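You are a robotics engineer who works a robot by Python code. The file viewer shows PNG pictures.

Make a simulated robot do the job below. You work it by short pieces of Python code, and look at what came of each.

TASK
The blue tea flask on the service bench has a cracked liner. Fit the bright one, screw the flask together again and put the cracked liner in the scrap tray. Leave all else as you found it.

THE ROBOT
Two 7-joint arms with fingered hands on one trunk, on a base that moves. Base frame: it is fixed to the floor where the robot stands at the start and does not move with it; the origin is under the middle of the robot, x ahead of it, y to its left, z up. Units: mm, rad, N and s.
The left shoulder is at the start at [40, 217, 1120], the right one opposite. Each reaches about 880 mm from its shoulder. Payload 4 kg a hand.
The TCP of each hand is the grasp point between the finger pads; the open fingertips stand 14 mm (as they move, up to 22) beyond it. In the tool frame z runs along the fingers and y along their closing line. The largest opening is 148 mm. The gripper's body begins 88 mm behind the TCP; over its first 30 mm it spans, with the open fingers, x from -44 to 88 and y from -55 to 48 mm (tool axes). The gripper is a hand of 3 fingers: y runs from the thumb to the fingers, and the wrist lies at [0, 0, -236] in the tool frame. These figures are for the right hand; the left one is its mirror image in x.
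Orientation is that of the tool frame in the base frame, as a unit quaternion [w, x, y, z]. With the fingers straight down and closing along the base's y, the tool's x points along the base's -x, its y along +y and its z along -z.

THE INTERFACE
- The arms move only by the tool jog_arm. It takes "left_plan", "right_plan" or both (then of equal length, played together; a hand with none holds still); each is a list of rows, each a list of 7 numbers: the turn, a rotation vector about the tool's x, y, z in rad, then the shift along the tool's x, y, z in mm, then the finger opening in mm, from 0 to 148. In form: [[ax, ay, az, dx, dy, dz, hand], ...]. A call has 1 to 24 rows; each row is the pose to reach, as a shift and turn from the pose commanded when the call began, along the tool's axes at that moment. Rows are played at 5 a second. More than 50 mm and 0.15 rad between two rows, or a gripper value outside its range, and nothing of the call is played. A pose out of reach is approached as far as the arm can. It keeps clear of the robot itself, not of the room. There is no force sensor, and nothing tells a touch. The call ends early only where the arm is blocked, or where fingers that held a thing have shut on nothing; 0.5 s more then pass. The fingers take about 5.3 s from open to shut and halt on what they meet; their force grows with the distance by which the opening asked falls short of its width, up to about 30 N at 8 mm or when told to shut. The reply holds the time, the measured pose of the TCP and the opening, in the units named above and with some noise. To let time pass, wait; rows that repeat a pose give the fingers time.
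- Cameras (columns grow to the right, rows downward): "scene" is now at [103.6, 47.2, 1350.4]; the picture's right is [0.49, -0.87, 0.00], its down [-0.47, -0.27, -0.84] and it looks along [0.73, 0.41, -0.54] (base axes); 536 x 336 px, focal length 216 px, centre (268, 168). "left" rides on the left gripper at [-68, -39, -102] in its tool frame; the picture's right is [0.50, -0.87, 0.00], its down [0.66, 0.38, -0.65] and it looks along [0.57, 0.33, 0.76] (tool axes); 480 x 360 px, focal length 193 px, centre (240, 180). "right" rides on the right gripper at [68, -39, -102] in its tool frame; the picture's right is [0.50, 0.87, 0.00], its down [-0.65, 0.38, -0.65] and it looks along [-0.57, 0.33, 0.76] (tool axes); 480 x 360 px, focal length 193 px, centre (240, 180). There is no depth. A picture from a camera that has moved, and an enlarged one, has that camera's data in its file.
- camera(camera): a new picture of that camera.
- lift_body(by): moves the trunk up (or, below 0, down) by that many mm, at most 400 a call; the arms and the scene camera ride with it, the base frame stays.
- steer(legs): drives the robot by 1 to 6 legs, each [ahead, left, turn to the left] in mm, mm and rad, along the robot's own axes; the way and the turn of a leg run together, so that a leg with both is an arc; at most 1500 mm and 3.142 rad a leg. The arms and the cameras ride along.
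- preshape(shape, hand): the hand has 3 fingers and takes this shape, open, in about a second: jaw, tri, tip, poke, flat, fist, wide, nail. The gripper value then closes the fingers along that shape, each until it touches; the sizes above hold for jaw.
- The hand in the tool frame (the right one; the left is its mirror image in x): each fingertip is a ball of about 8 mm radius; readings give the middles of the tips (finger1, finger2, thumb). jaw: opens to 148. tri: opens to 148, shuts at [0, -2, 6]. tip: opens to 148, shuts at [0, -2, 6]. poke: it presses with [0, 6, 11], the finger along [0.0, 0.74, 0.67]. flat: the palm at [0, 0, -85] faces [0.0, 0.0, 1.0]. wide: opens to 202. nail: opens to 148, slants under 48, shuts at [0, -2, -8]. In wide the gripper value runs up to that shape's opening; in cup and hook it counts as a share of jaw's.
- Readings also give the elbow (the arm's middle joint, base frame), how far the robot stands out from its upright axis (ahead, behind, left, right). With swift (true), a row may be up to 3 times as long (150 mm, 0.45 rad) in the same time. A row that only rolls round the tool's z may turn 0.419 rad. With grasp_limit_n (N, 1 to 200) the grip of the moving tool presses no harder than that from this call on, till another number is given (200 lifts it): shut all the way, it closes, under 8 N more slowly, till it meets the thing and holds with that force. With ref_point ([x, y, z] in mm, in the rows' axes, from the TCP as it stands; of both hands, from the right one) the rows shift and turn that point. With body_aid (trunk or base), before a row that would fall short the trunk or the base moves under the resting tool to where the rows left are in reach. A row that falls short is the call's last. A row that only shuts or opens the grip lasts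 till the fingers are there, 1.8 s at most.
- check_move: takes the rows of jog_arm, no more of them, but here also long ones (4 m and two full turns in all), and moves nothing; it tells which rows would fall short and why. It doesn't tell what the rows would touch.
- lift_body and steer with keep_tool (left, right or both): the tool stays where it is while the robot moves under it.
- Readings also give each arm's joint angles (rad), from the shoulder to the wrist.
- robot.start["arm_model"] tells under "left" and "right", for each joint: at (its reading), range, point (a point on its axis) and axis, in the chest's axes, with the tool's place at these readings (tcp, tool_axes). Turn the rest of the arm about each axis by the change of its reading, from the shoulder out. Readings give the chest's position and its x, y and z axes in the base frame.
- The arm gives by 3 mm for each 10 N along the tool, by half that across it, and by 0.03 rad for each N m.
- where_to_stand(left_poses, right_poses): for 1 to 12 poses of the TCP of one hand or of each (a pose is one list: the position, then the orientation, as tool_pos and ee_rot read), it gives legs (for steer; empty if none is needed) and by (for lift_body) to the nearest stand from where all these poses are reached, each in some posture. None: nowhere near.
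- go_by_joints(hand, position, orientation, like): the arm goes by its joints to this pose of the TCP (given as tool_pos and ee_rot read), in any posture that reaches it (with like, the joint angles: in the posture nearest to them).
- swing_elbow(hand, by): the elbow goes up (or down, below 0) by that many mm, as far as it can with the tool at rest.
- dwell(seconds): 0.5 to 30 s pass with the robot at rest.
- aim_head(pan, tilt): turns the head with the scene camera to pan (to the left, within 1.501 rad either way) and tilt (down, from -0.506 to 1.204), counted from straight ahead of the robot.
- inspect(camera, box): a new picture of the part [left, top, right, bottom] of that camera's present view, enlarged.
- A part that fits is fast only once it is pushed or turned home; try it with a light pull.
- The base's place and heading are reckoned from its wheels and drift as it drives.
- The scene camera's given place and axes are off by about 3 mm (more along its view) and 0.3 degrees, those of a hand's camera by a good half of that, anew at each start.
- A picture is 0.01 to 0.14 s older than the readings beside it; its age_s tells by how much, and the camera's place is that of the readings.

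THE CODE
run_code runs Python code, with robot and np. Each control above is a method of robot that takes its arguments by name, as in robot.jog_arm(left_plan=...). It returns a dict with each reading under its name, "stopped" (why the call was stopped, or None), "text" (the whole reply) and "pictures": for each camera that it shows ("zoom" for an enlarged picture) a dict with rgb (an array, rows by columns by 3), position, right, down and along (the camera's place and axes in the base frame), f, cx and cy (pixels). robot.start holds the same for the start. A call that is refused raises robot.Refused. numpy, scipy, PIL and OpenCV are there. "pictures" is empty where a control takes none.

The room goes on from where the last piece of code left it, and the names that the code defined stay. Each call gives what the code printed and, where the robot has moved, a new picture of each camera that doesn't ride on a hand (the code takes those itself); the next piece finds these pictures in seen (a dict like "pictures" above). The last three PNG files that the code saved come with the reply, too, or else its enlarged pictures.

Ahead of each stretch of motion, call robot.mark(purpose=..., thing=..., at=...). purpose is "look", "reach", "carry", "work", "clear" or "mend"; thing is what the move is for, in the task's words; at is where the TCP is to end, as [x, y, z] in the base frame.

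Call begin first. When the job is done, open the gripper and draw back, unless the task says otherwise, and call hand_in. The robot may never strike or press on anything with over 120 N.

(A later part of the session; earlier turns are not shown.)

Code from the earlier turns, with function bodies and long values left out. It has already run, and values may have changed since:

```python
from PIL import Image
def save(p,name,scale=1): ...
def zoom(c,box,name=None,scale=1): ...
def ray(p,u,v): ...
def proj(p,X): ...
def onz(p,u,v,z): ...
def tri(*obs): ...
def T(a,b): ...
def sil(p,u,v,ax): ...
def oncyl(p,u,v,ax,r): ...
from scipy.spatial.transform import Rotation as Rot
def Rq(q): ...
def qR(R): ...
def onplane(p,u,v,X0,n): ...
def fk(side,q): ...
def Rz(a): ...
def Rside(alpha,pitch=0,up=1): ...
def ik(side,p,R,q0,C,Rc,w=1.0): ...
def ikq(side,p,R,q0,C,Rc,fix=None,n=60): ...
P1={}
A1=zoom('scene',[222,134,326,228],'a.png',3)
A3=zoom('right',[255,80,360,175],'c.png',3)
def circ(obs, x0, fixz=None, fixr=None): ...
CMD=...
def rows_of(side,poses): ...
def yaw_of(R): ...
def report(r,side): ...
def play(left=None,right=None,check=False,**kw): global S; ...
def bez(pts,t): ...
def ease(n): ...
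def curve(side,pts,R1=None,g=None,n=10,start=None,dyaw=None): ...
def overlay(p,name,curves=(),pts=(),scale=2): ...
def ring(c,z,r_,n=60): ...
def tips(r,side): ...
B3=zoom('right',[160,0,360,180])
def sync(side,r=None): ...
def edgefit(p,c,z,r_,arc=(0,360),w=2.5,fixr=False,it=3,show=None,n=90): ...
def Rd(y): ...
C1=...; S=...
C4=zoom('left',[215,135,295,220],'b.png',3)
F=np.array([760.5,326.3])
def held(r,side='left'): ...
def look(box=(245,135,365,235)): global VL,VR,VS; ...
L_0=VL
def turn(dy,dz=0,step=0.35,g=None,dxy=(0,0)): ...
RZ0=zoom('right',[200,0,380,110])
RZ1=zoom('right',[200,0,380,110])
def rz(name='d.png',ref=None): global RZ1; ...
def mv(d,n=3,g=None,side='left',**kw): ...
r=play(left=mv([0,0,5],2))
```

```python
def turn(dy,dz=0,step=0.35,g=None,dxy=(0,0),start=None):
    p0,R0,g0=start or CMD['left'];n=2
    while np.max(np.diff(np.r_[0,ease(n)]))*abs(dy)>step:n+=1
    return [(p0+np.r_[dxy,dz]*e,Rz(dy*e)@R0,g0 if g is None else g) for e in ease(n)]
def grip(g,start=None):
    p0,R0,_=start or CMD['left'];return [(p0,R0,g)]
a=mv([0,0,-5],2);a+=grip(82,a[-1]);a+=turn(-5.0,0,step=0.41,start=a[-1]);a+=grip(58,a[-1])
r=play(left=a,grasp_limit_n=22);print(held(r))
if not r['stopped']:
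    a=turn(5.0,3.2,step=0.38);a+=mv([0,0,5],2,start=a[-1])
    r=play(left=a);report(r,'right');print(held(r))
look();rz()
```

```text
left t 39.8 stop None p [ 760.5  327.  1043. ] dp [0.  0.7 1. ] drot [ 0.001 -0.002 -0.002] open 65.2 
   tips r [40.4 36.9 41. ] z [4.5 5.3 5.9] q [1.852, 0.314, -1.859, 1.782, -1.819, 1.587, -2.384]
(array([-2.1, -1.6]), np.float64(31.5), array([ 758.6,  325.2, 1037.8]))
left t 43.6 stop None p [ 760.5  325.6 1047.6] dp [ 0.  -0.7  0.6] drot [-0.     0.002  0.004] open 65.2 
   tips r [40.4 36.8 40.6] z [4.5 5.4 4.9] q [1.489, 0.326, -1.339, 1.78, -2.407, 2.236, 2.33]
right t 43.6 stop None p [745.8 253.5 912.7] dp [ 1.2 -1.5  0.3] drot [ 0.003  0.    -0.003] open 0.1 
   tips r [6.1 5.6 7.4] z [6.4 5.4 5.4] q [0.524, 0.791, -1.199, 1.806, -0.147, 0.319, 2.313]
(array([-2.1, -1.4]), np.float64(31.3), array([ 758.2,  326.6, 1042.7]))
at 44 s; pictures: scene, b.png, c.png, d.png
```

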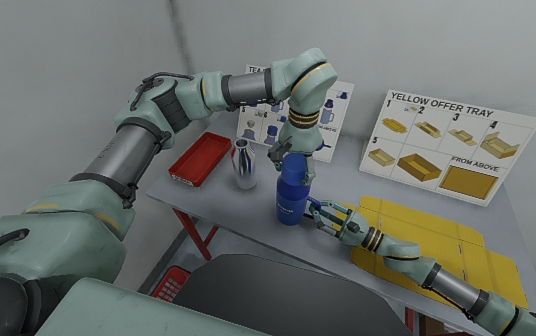

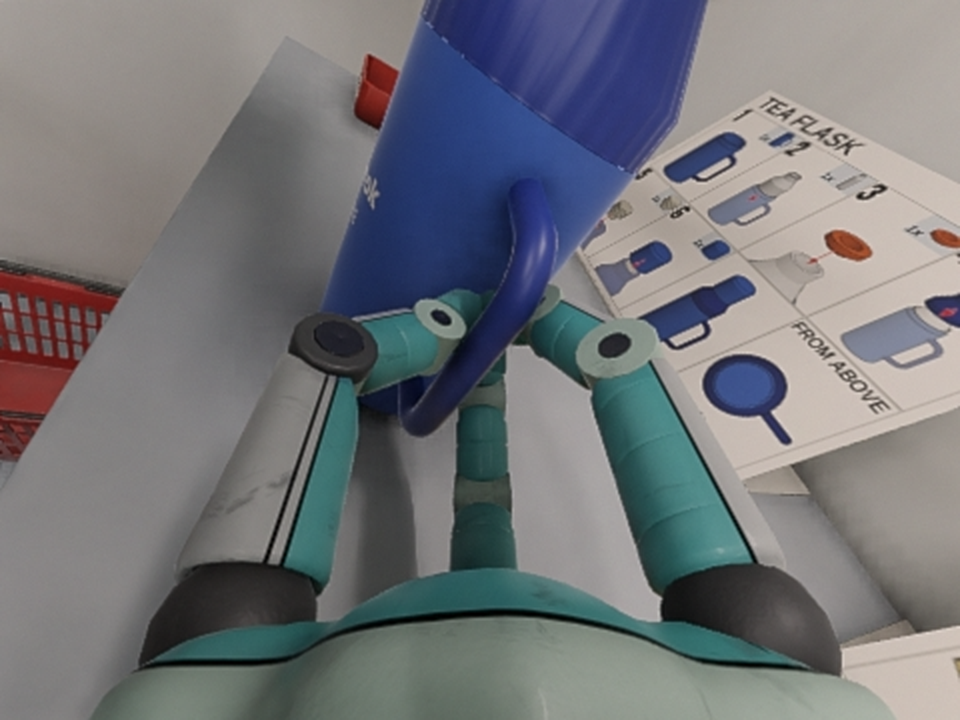

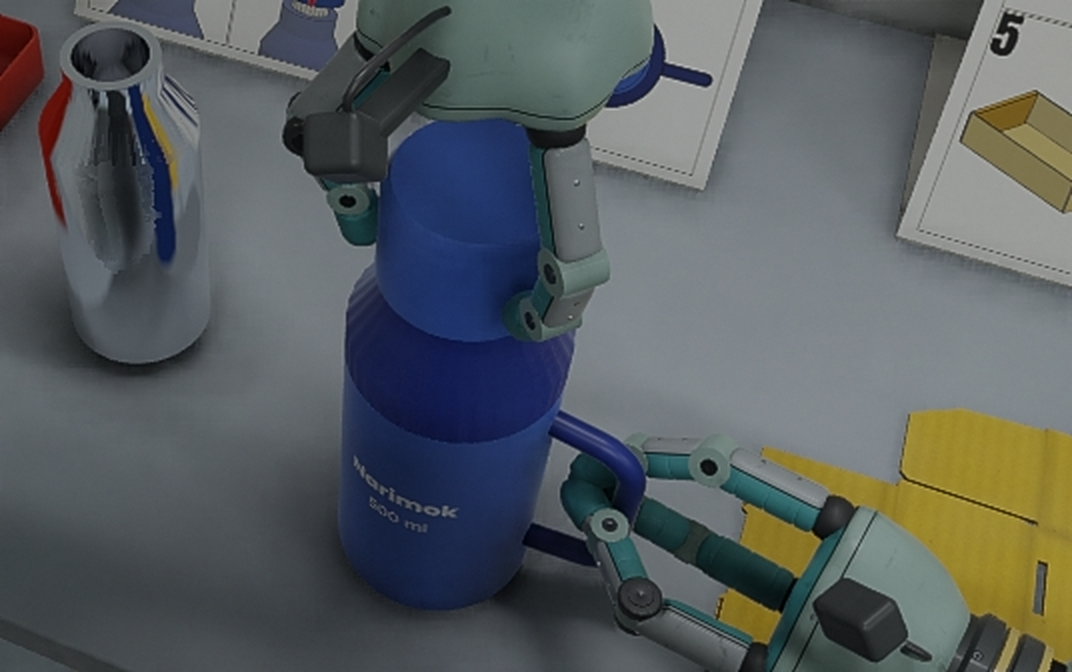

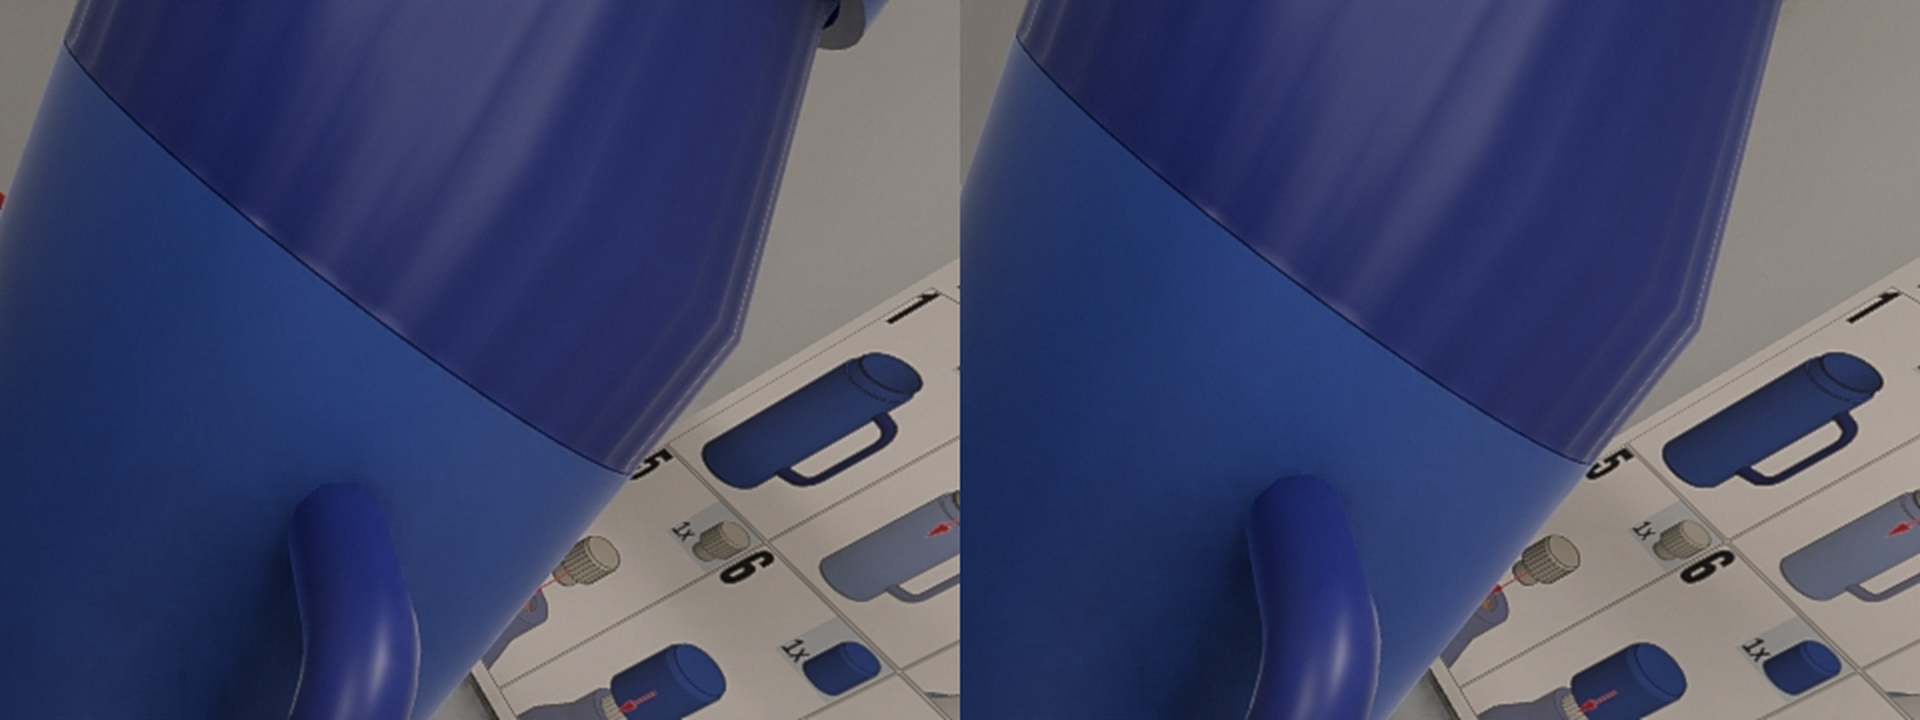

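```python
def mv(d,n=3,g=None,side='left',start=None,**kw):
    s0=start or CMD[side];return curve(side,[s0[0]+np.array(d,float)],None,g,n=n,start=s0,**kw)
r=play(left=mv([0,0,5],2));report(r,'right');print(held(r))
look();rz()
```

```text
left t 44.4 stop None p [ 759.3  327.3 1051.3] dp [-1.2  1.  -0.7] drot [-0.002  0.002 -0.   ] open 65.2 
   tips r [40.4 36.8 40.6] z [4.5 5.4 4.9] q [1.499, 0.328, -1.337, 1.78, -2.4, 2.241, 2.325]
right t 44.4 stop None p [745.7 253.7 912.9] dp [ 1.1 -1.3  0.5] drot [ 0.003 -0.002 -0.001] open 0.1 
   tips r [6.1 5.6 7.4] z [6.4 5.4 5.4] q [0.524, 0.789, -1.199, 1.806, -0.147, 0.319, 2.313]
(array([-2.1, -1.4]), np.float64(31.3), array([ 757. ,  328.3, 1046.4]))
at 44 s; pictures: scene, b.png, c.png, d.png
```

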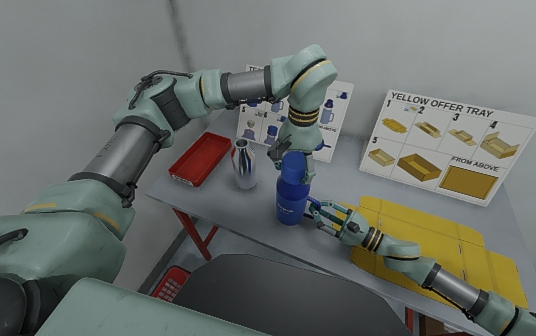

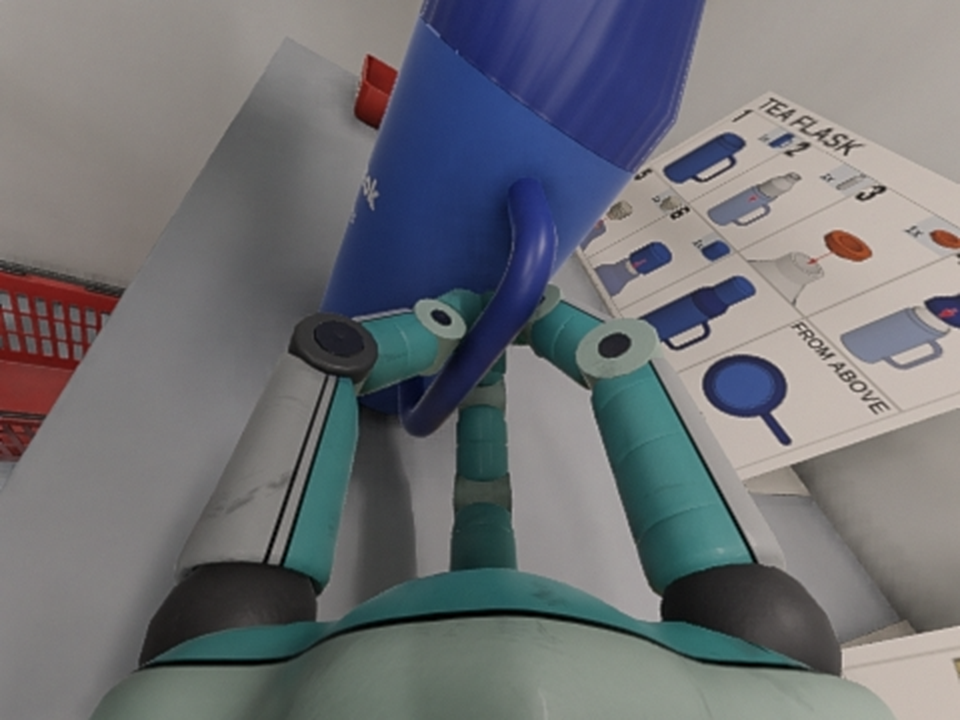

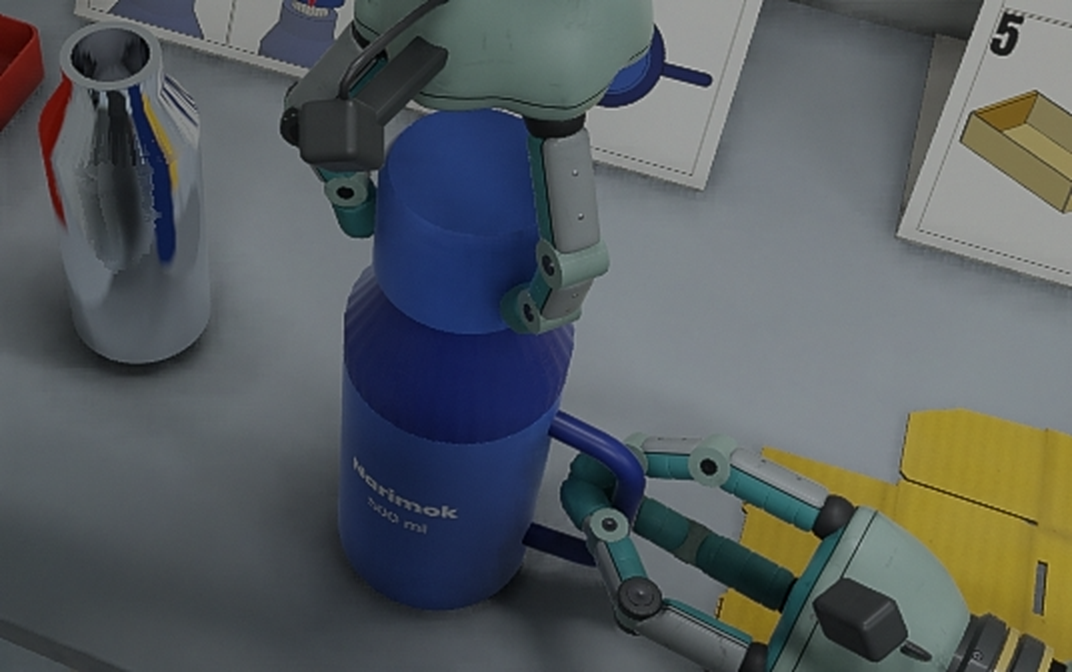

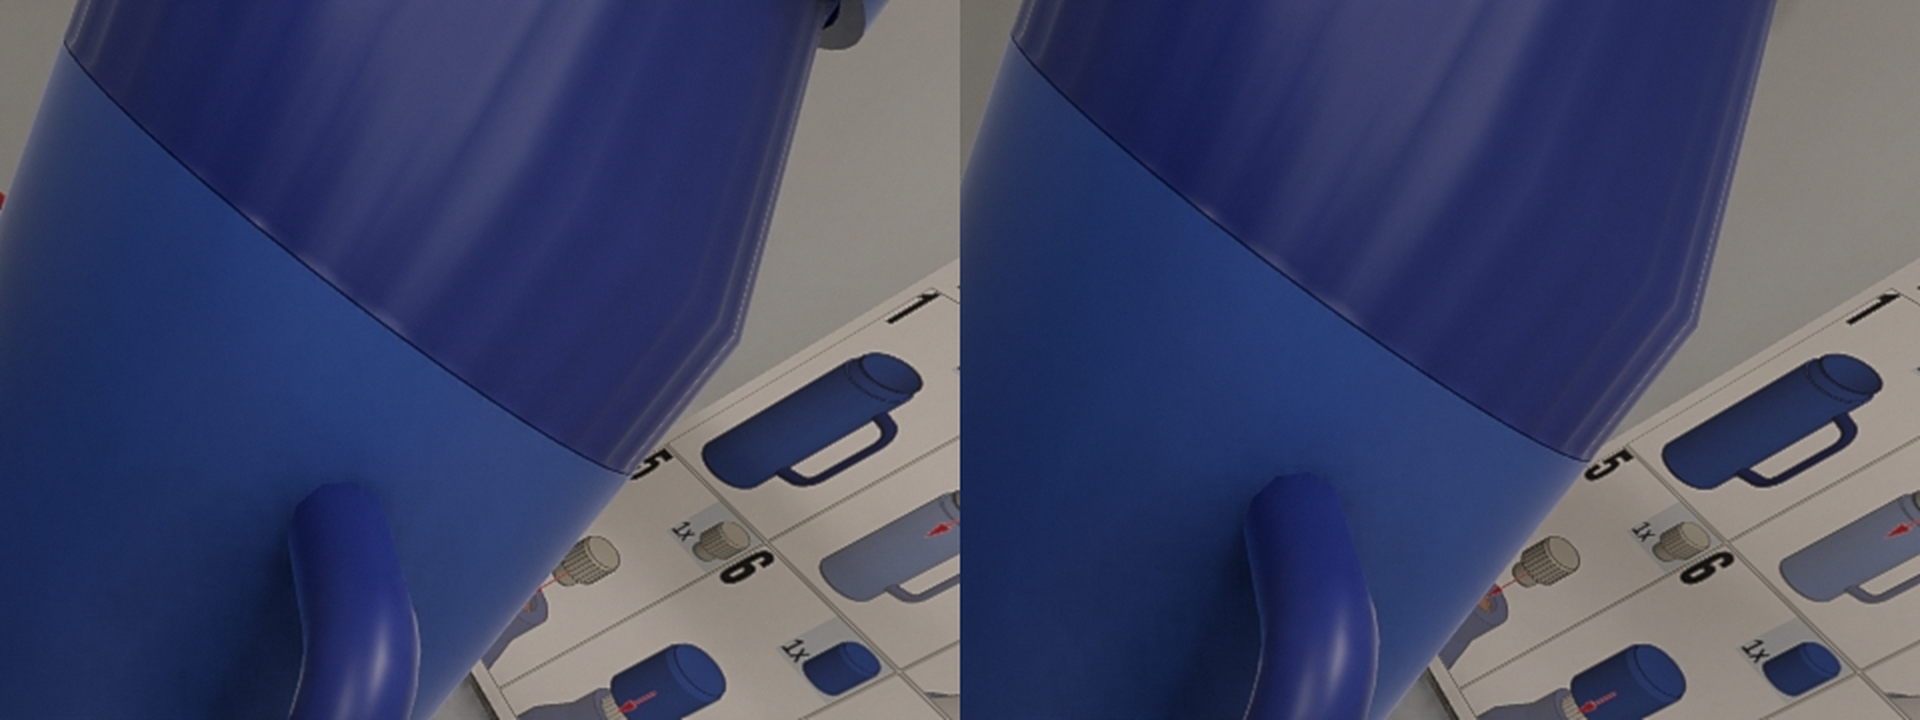

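```python
s,rr=P1['scene'],P1['right']
print(tri((B3,75/3,103/3),(P1['left'],388/2,147/2),(s,293/2,386/2),(C1,679/2,410/2),(L_0,702/2,473/2)))
print(tri((C4,186/3,950/3),(A3,291/3,928/3),(A1,407/3,35/3),(B3,832/3,618/3)))
print(tri((B3,75/3,103/3),(P1['left'],388/2,147/2)))
for z in (820,823,826): print(z,circ([(B3,[(335,950),(400,993),(450,1008),(510,1011),(560,995)],3)],[764,340,z,46],fixz=z,fixr=46.3))
```

```text
(array([694.417, 837.733, 822.493]), [3.2, 5.1, 5.6, 2.4, 8.6])
(array([1065.515,  640.516,  821.429]), [1.5, 5.7, 2.5, 4.8])
(array([690.933, 840.156, 819.693]), [1.6, 1.6])
820 (array([767.1, 342.5, 820. ,  46.3]), 0.88)
823 (array([765. , 339.6, 823. ,  46.3]), 0.98)
826 (array([762.8, 336.6, 826. ,  46.3]), 1.08)
at 44 s; pictures: none, as the robot has not moved
```

```python
def path(wps,dyaw=0,g=None,vmax=42,start=None,rad=40,side='left',R1=None,slow_end=None,slow_start=None,rot=(0,1)):
    p0,R0,g0=start or CMD[side];g=g0 if g is None else g
    W=[np.array(p0,float)]+[np.array(w,float) for w in wps];P=[W[0]]
    for i in range(1,len(W)-1):
        a,b=W[i-1]-W[i],W[i+1]-W[i];la,lb=np.linalg.norm(a),np.linalg.norm(b)
        rd=rad[i-1] if hasattr(rad,'__len__') else rad
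        ra=min(rd,la*(1 if i==1 else .5));rb=min(rd,lb*(1 if i==len(W)-2 else .5))
        P+=[bez([W[i]+a/la*ra,W[i],W[i]+b/lb*rb],t) for t in np.linspace(0,1,20)]
    P=np.array(P+[W[-1]]);sl=np.r_[0,np.cumsum(np.linalg.norm(np.diff(P,axis=0),axis=1))]+np.arange(len(P))*1e-9;Lt=sl[-1]
    ss=np.linspace(0,Lt,400);v=np.minimum(vmax,np.minimum(np.sqrt(16+2*(slow_start or 12)*ss),np.sqrt(9+2*(slow_end or 9)*(Lt-ss))))
    rv=np.array([0,0,dyaw]) if R1 is None else Rot.from_matrix(R1@R0.T).as_rotvec();ang=np.linalg.norm(rv)
    tt=np.r_[0,np.cumsum(np.diff(ss)/(0.5*(v[1:]+v[:-1])))];n=int(np.ceil(max(tt[-1],1.5*ang/(0.40 if R1 is None else 0.145)/(rot[1]-rot[0]))))
    out=[]
    for k in range(1,n+1):
        s_=np.interp(k/n*tt[-1],tt,ss);e=np.clip((k/n-rot[0])/(rot[1]-rot[0]),0,1);e=e*e*(3-2*e)
        out.append((np.array([np.interp(s_,sl,P[:,i]) for i in range(3)]),Rot.from_rotvec(rv*e).as_matrix()@R0,g))
    return out
F=np.array([759.5,326.]);CUP=np.array([716,588.])
robot.mark(purpose='carry',thing='cup of the blue tea flask',at=[716,588,845])
a=path([(761.5,325,1125),(*CUP,1085),(*CUP,845)],dyaw=-2.0,rad=[30,110],rot=(0.2,0.9),slow_start=8,slow_end=7);print(len(a))
try:
    r=play(left=a);print(held(r));look((180,135,330,235))
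except robot.Refused as e: print(e)
```

```text
18
row 7 steps farther than a row can; nothing moved
at 44 s; pictures: scene
```

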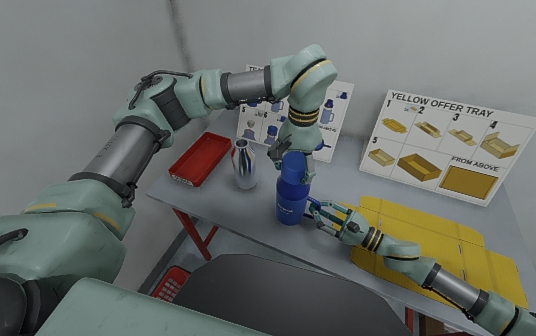

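```python
def path(wps,dyaw=0,g=None,vmax=42,start=None,rad=40,side='left',R1=None,slow_end=9,slow_start=12,skip=(0,0)):
    p0,R0,g0=start or CMD[side];g=g0 if g is None else g
    W=[np.array(p0,float)]+[np.array(w,float) for w in wps];P=[W[0]]
    for i in range(1,len(W)-1):
        a,b=W[i-1]-W[i],W[i+1]-W[i];la,lb=np.linalg.norm(a),np.linalg.norm(b)
        rd=rad[i-1] if hasattr(rad,'__len__') else rad
        ra=min(rd,la*(1 if i==1 else .5));rb=min(rd,lb*(1 if i==len(W)-2 else .5))
        P+=[bez([W[i]+a/la*ra,W[i],W[i]+b/lb*rb],t) for t in np.linspace(0,1,20)]
    P=np.array(P+[W[-1]]);sl=np.r_[0,np.cumsum(np.linalg.norm(np.diff(P,axis=0),axis=1))]+np.arange(len(P))*1e-9;Lt=sl[-1]
    ss=np.linspace(0,Lt,400);v=np.minimum(vmax,np.minimum(np.sqrt(16+2*slow_start*ss),np.sqrt(9+2*slow_end*(Lt-ss))))
    rv=np.array([0,0,dyaw]) if R1 is None else Rot.from_matrix(R1@R0.T).as_rotvec();ang=np.linalg.norm(rv)
    tt=np.r_[0,np.cumsum(np.diff(ss)/(0.5*(v[1:]+v[:-1])))];n=int(np.ceil(max(tt[-1],ang/0.147+1+sum(skip) if ang>0 else 1)))
    w=np.zeros(n);w[skip[0]:n-skip[1]]=1
    if n-sum(skip)>2: w[skip[0]]=.5;w[n-skip[1]-1]=.5
    E=np.cumsum(w)/max(w.sum(),1e-9);out=[]
    for k in range(1,n+1):
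        s_=np.interp(k/n*tt[-1],tt,ss)
        out.append((np.array([np.interp(s_,sl,P[:,i]) for i in range(3)]),Rot.from_rotvec(rv*E[k-1]).as_matrix()@R0,g))
    return out
a=path([(761.5,325,1135),(*CUP,1095),(*CUP,845)],dyaw=-2.1,rad=[30,110],skip=(2,1),slow_start=8,slow_end=7);print(len(a))
try:
    r=play(left=a);print(held(r));look((180,135,330,235))
except robot.Refused as e: print(e)
```

```text
19
left t 49.4 stop None p [715.2 586.7 844.6] dp [-0.8 -1.3 -0.4] drot [ 0.     0.    -0.002] open 65.3 
   tips r [40.7 36.8 40.3] z [5.3 5.4 5.9] q [1.274, 0.974, -1.728, 1.89, -2.299, 1.48, 0.136]
(array([-2.3, -1. ]), np.float64(31.3), array([717. , 588.4, 839.1]))
at 49 s; pictures: scene, a.png, b.png, c.png
```

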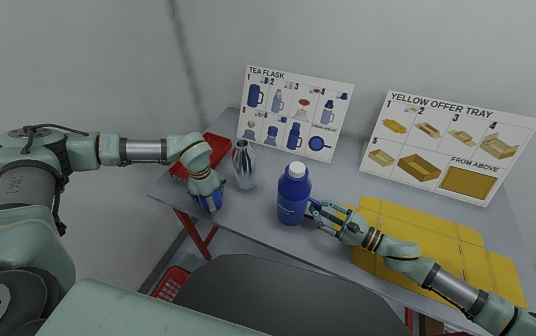

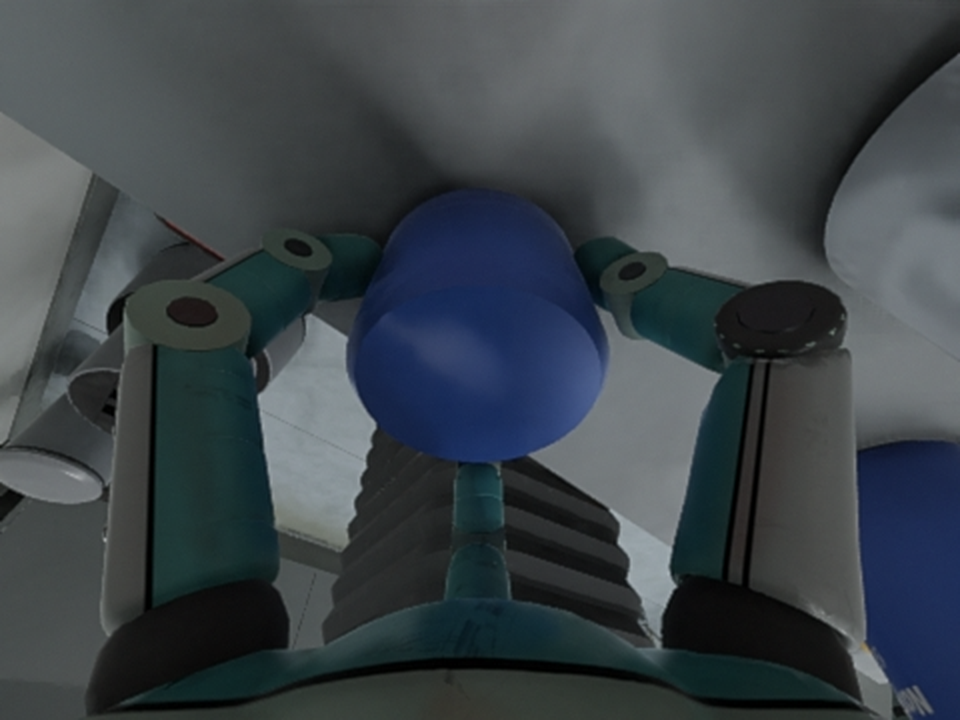

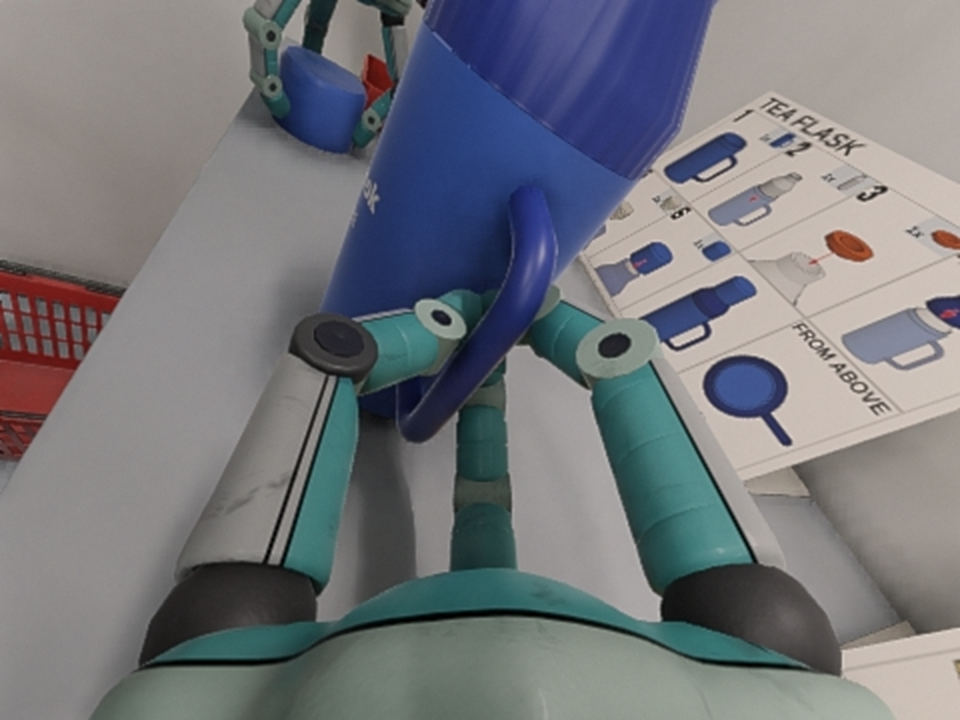

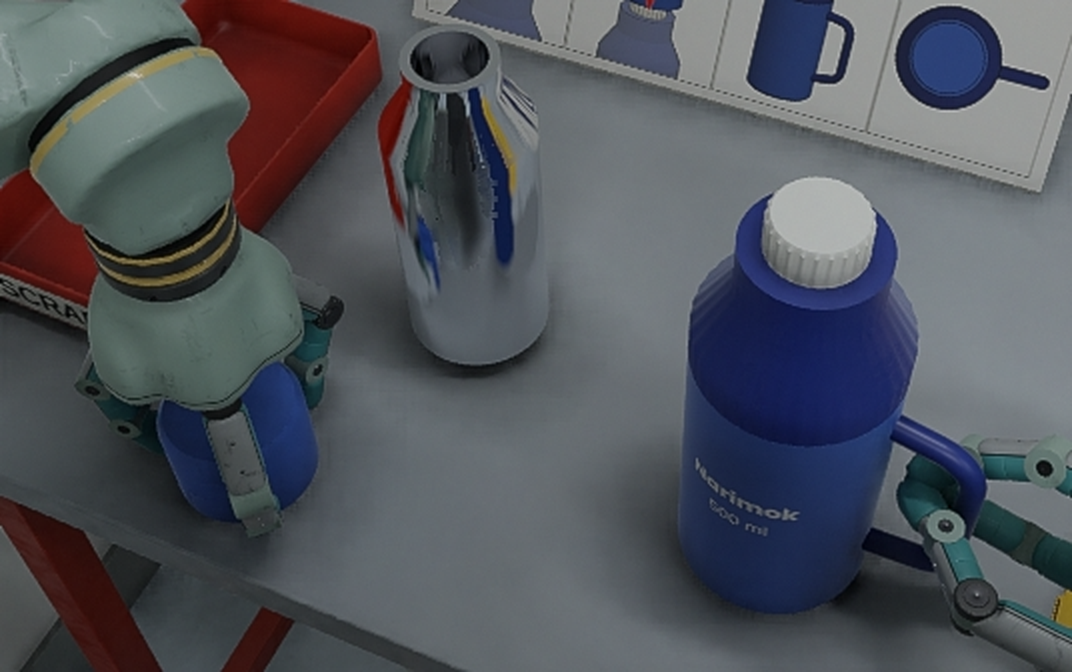

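```python
D1=zoom('left',[160,85,320,240],'a.png',3)
D2=zoom('scene',[268,152,324,204],'b.png',3)
D3=zoom('right',[115,5,215,90],'c.png',2)
def totool(p,r,side='left'):
    R=Rq(r[side+'_ee_rot']);q=dict(p);q['position']=R.T@(p['position']-np.array(r[side+'_tool_pos']))
    for k in ('right','down','along'): q[k]=R.T@p[k]
    return q
t=totool(D1,S);print({k:v for k,v in t.items() if k!='rgb'})
```

```text
{'position': array([ -67.435,  -39.029, -101.8  ]), 'right': array([ 0.498, -0.867,  0.   ]), 'down': array([ 0.655,  0.377, -0.655]), 'along': array([0.567, 0.326, 0.756]), 'f': 447.9, 'cx': 240.0, 'cy': 220.6, 'age_s': 0.103}
at 49 s; pictures: a.png, b.png, c.png
```

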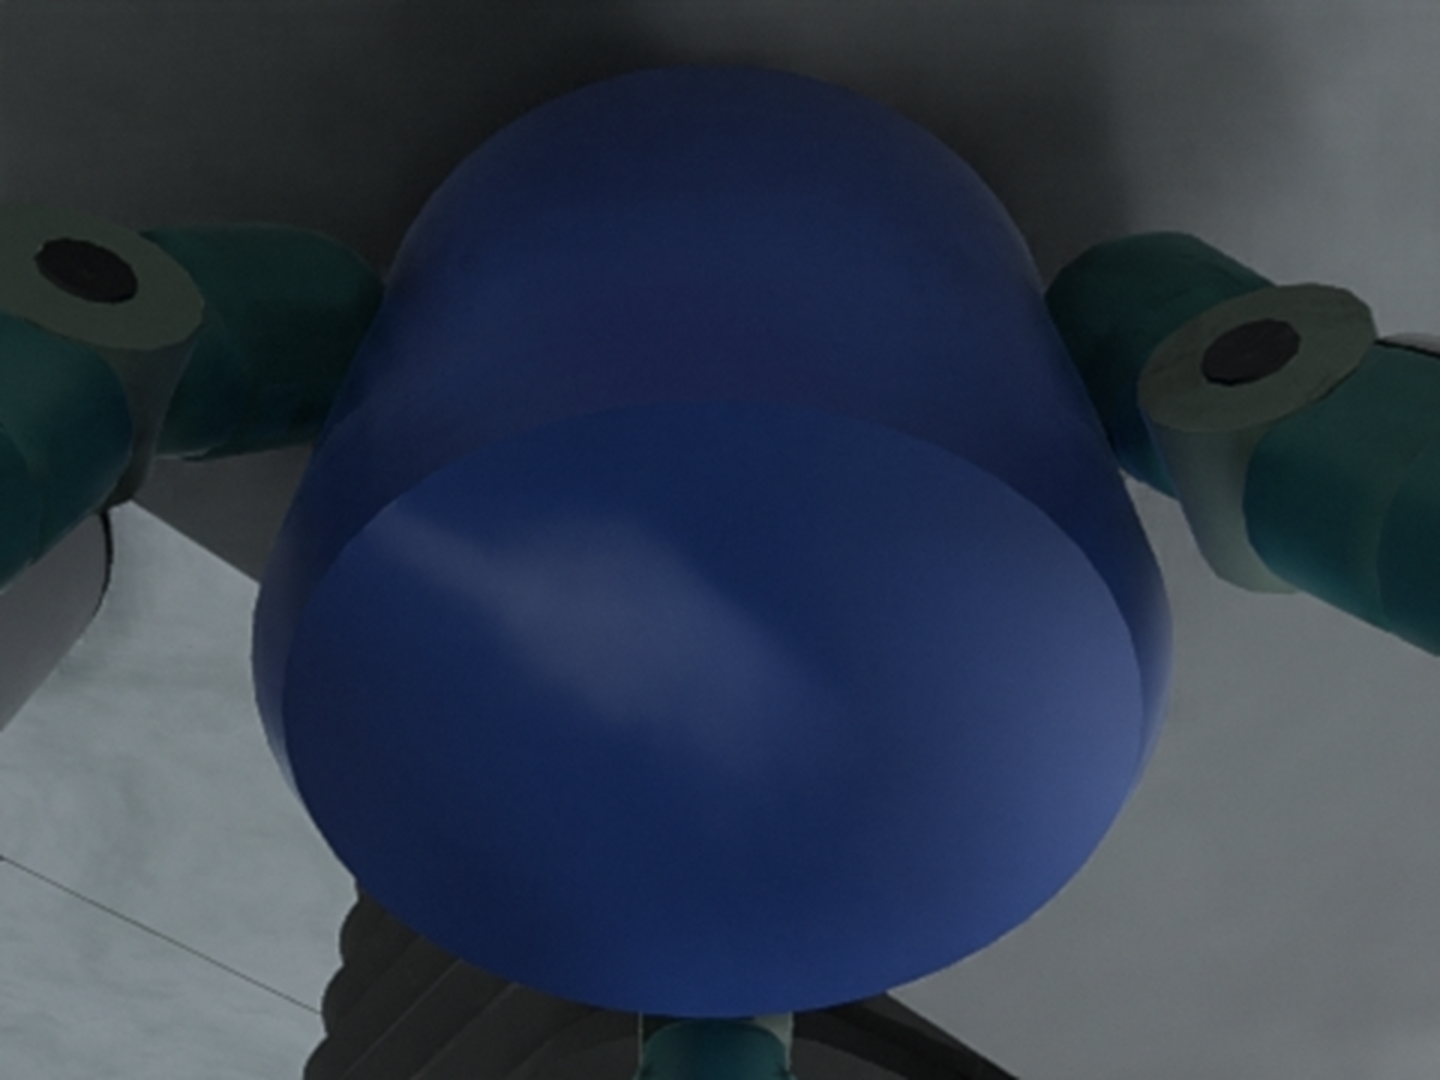

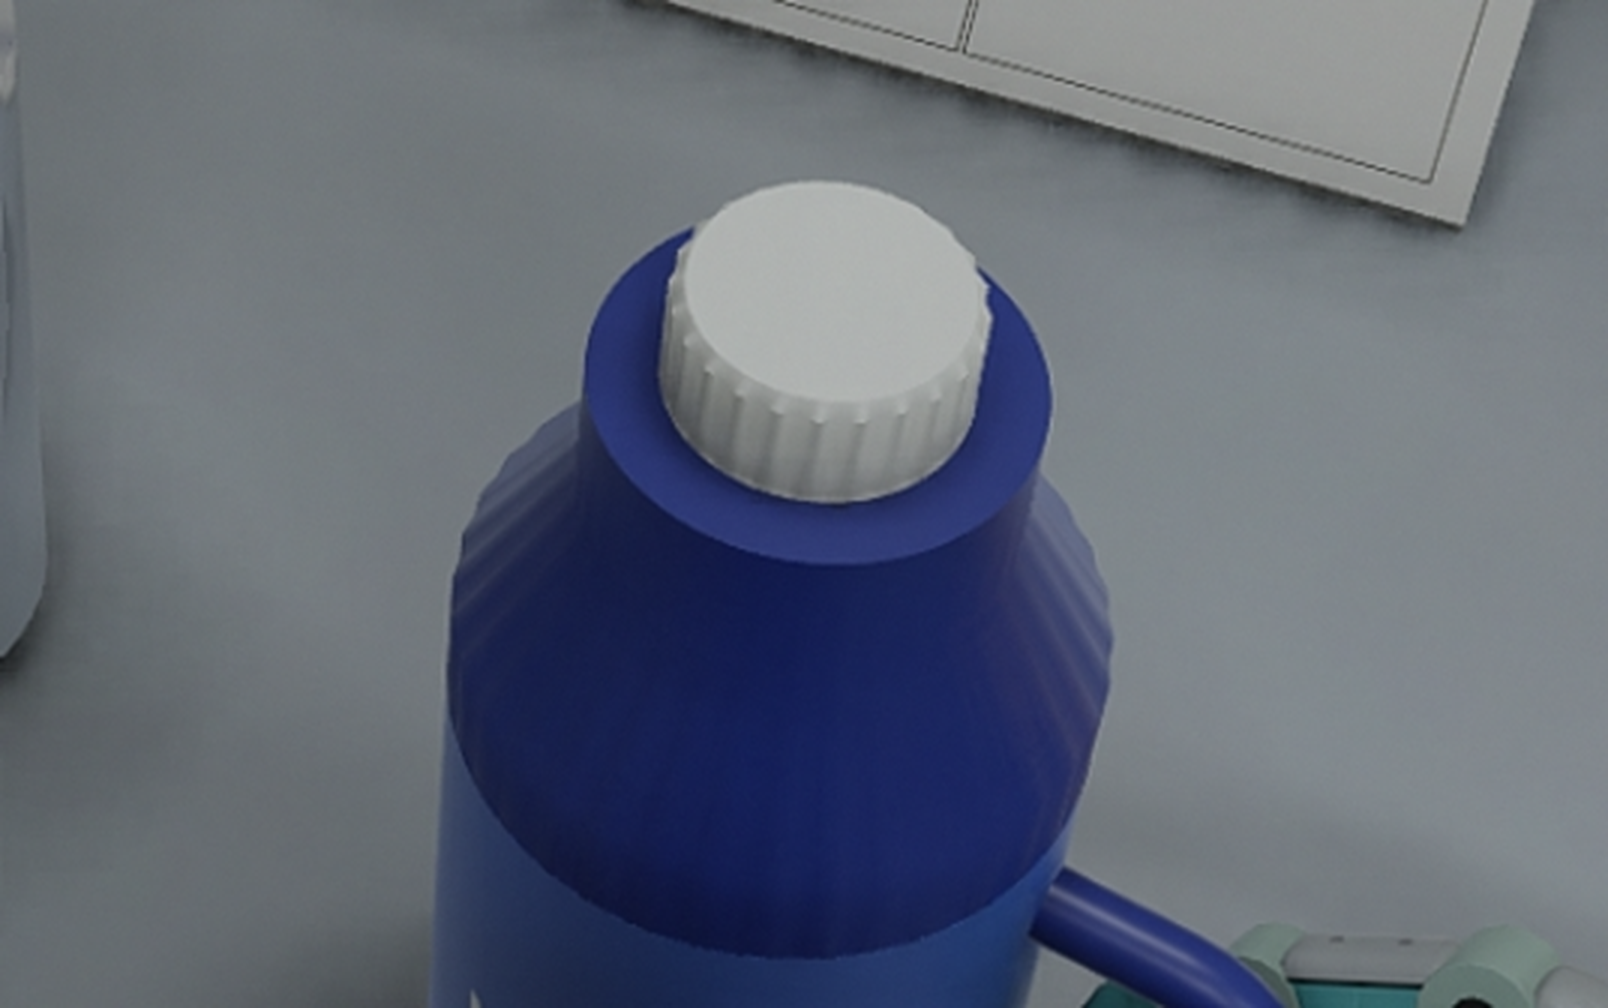

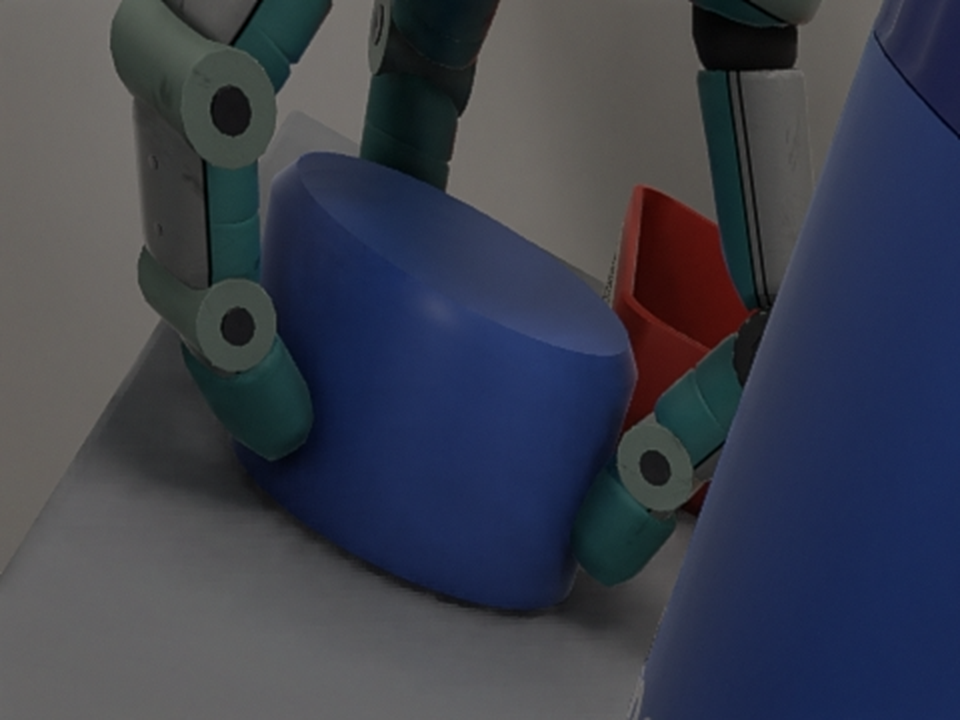

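```python
top=[(282,700),(712,402),(1142,700),(712,1017),(400,497),(1030,503)]
print('cup top tool',circ([(t,top,3)],[0,0,-28,31.6],fixr=31.6))
print('cup bottom tool',circ([(t,[(400,250),(520,120),(712,66),(900,116),(1025,245)],3)],[0,0,22,35],fixr=35))
for uv in [(383,295),(285,520),(1046,300),(1145,530)]: print(sil(t,uv[0]/3,uv[1]/3,np.zeros(2)))
for z in (1030,1035,1040): print(circ([(D2,[(584,368),(690,228),(1052,400),(840,564),(640,485)],3)],[760,326,z,30],fixz=z))
for z in (1050,1055,1060): print(circ([(D2,[(684,285),(820,180),(978,298),(840,401)],3)],[760,326,z,30],fixz=z))
print(circ([(D2,[(460,770),(600,905),(800,959),(960,925),(1060,850)],3)],[760,326,970,46],fixz=970))
robot.mark(purpose='clear',thing='cup of the blue tea flask',at=[716,588,900])
r=play(left=grip(88));E0=robot.camera(camera='left')['pictures']['left'];save(E0,'d.png',2)
robot.mark(purpose='reach',thing='shoulder of the blue tea flask',at=[F[0],F[1],986])
a=path([(*CUP,1110),(F[0]-8,F[1]+40,1125),(*F,1095)],dyaw=-2.8,g=110,rad=[120,40],skip=(2,0));print(len(a))
r=play(left=a)
E1=zoom('left',[160,40,320,200],'a.png',3);E1r=S
E2=robot.camera(camera='right')['pictures']['right'];save(E2,'b.png',2)
```

```text
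cup top tool (array([ -4.9,  -2.5, -30.9,  31.6]), 0.06)
cup bottom tool (array([-5. , -2.5, 20.5, 35. ]), 0.03)
(37.8, 22.2)
(38.0, -16.7)
(-37.1, 22.9)
(-37.5, -17.0)
(array([ 766.7,  324. , 1030. ,   31.1]), 0.26)
(array([ 762.4,  323.6, 1035. ,   30.8]), 0.26)
(array([ 758.1,  323.2, 1040. ,   30.4]), 0.25)
(array([ 765. ,  324. , 1050. ,   19.1]), 0.07)
(array([ 760.6,  323.6, 1055. ,   18.9]), 0.07)
(array([ 756.1,  323.2, 1060. ,   18.6]), 0.07)
(array([762.8, 323.7, 970. ,  48.9]), 0.27)
left t 51.0 stop None p [715.3 586.7 844.4] dp [-0.7 -1.3 -0.6] drot [ 0.     0.    -0.002] open 87.5 
   tips r [50.8 51.6 52.2] z [5.3 6.  6.2] q [1.274, 0.974, -1.728, 1.89, -2.3, 1.48, 0.136]
23
left t 56.8 stop None p [ 760.1  325.7 1094.5] dp [ 0.6 -0.3 -0.5] drot [-0.003  0.     0.001] open 105.6 
   tips r [62.2 61.7 62.9] z [5.7 6.2 5.6] q [1.902, 0.326, -1.763, 1.756, -1.805, 1.723, -2.363]
at 57 s; pictures: scene, d.png, a.png, b.png
```

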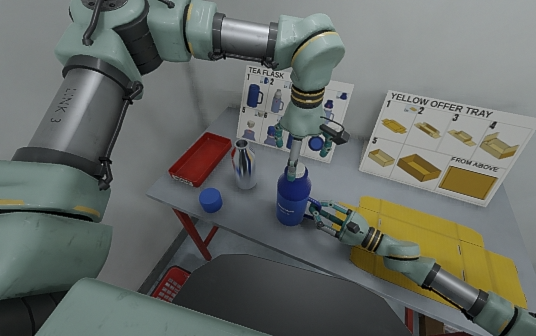

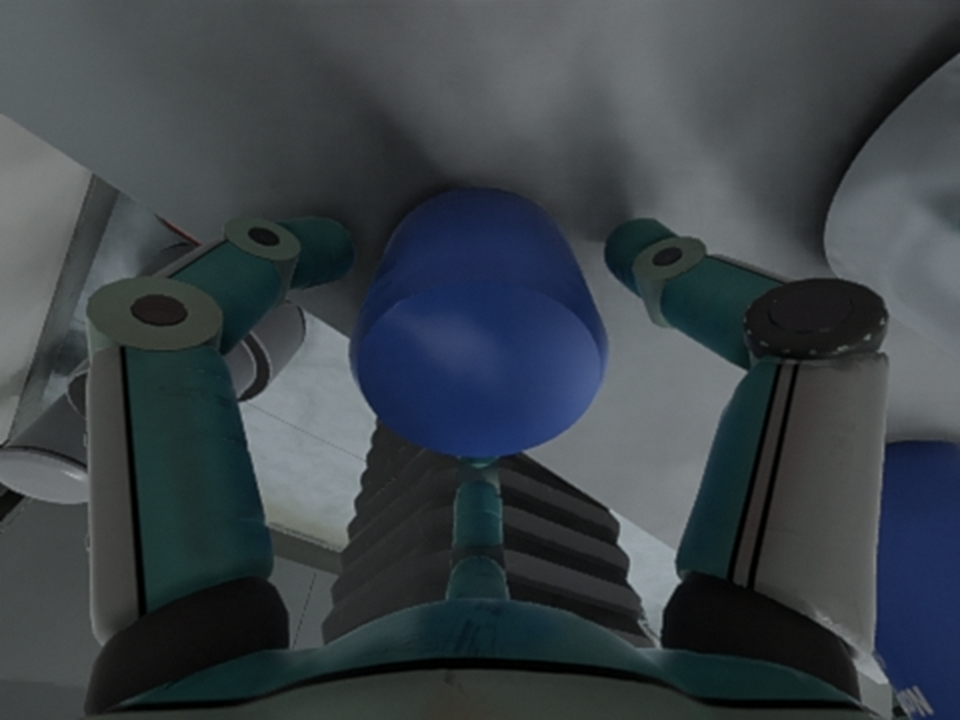

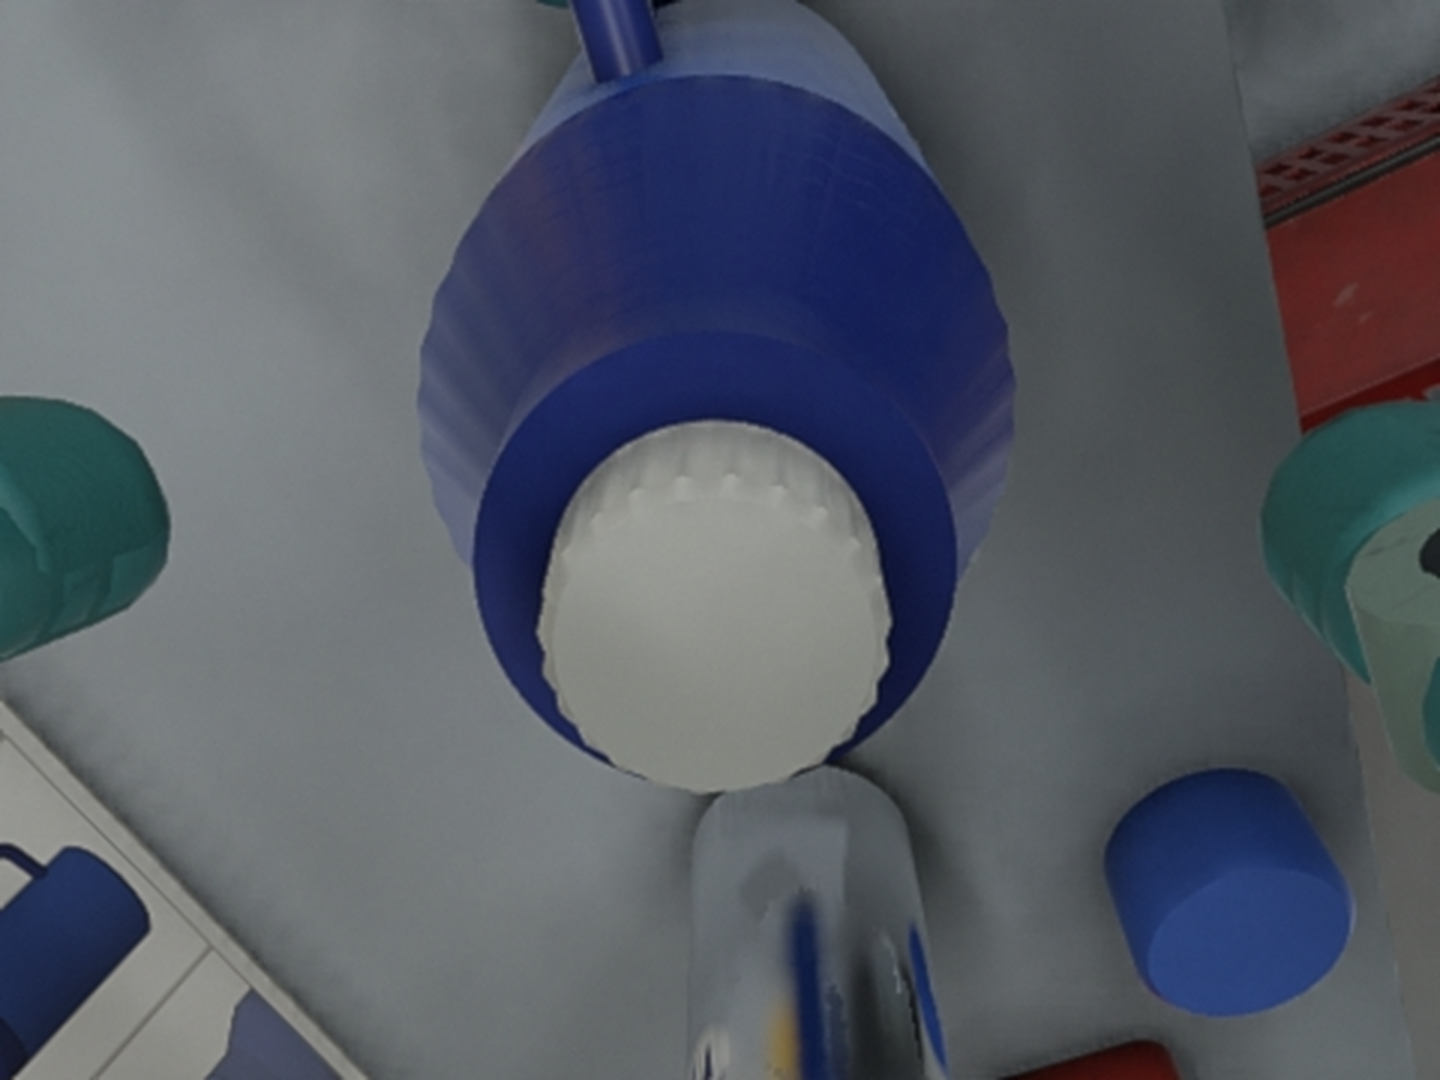

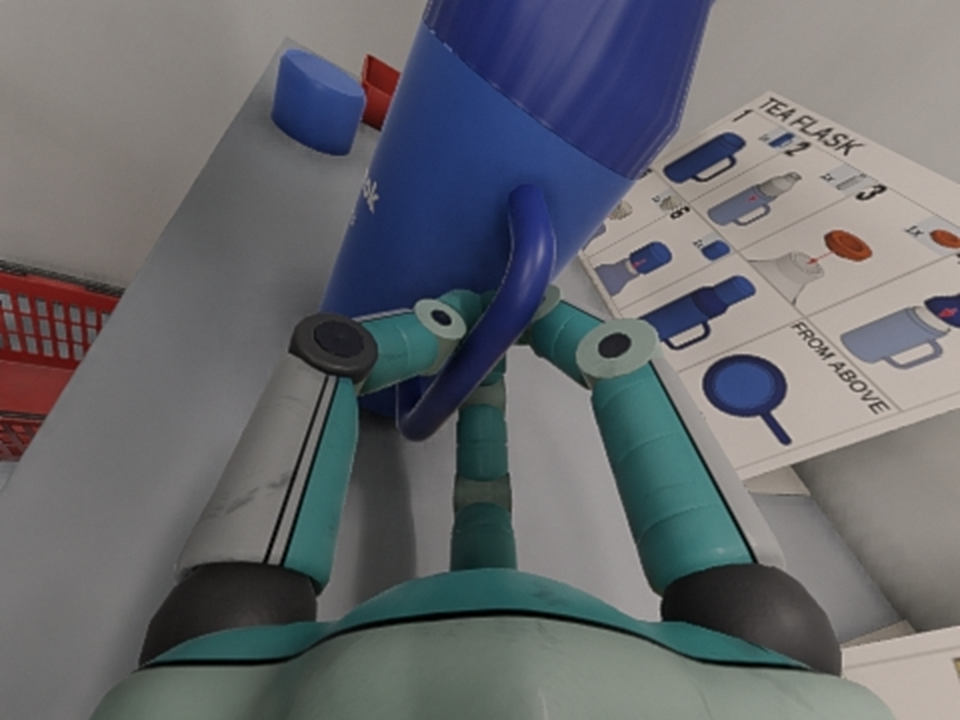

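```python
LM=dict(position=np.array([-67.7,-39.05,-102.])+[2.5,1.1,0],right=np.array([0.5,-0.866,0]),down=np.array([0.655,0.378,-0.654]),along=np.array([0.5664,0.327,0.7565]))
def lcam(p,pose=None):
    p0,R0=(pose or CMD['left'])[:2];q=dict(p);q['position']=p0+R0@LM['position']
    for k in ('right','down','along'): q[k]=R0@LM[k]
    return q
def ltool(p): return lcam(p,(np.zeros(3),np.eye(3)))
e=lcam(E1)
nk=[(473,560),(715,331),(957,560),(530,700),(900,700),(540,405)]
print(circ([(e,nk,3)],[760,326,1036,30.7],fixr=30.7),circ([(e,nk,3)],[760,326,1036,30.7],fixz=1037))
print(circ([(e,[(530,148),(715,75),(900,152),(620,92),(810,93)],3)],[760,326,970,46.5],fixz=970))
print(circ([(e,[(1147,952),(1255,866),(1350,925),(1228,1017)],3)],[716,588,873,31.6],fixz=873.5))
print(circ([(ltool(E0),[(357,362),(478,281),(599,362),(478,458)],2)],[0,0,-29,31.6],fixr=31.6))
```

```text
(array([ 759.3,  325.1, 1039.6,   30.7]), 0.3) (array([ 760. ,  326.1, 1037. ,   31.2]), 0.3)
(array([759.4, 324.4, 970. ,  45.8]), 0.05)
(array([719.2, 590.7, 873.5,  32.7]), 0.39)
(array([ -2.8,  -1.3, -29.5,  31.6]), 0.09)
at 57 s; pictures: none, as the robot has not moved
```

```python
F=np.array([759.6,325.5])
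a=path([(*F,985)],g=110);a+=grip(80,a[-1])
r=play(left=a,grasp_limit_n=25);print(held(r))
RZ0=zoom('right',[200,0,380,110]);SH0=robot.camera(camera='left')['pictures']['left']
robot.mark(purpose='work',thing='shoulder of the blue tea flask (unscrew)',at=[F[0],F[1],988])
if not r['stopped'] and 84<r['left_opening']<96:
    r=play(left=turn(0.5,0.2,step=0.12));report(r,'right');print(held(r))
look();rz()
```

```text
left t 59.9 stop None p [760.  325.9 984.2] dp [ 0.4  0.4 -0.8] drot [-0.003  0.     0.001] open 86.2 
   tips r [52.7 49.9 52.7] z [6.4 6.3 5.5] q [1.709, 0.319, -1.852, 1.787, -1.953, 1.559, -2.232]
(array([-1.7, -0.9]), np.float64(43.8), array([759. , 324.2, 978.1]))
left t 61.8 stop None p [757.5 326.5 985.2] dp [-2.1  1.   0. ] drot [ 0.     0.004 -0.01 ] open 87.0 
   tips r [51.8 47.7 53.8] z [5.8 5.4 6.4] q [1.679, 0.325, -1.81, 1.785, -1.993, 1.613, -1.765]
right t 61.8 stop None p [746.  252.7 912.5] dp [ 1.4 -2.3  0.1] drot [ 0.003 -0.002 -0.005] open 0.9 
   tips r [6.5 7.1 9.1] z [5.8 5.9 5.4] q [0.525, 0.787, -1.201, 1.798, -0.15, 0.326, 2.309]
(array([-2.4, -2.7]), np.float64(43.2), array([756.1, 323.1, 979.3]))
at 62 s; pictures: scene, b.png, c.png, d.png
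```

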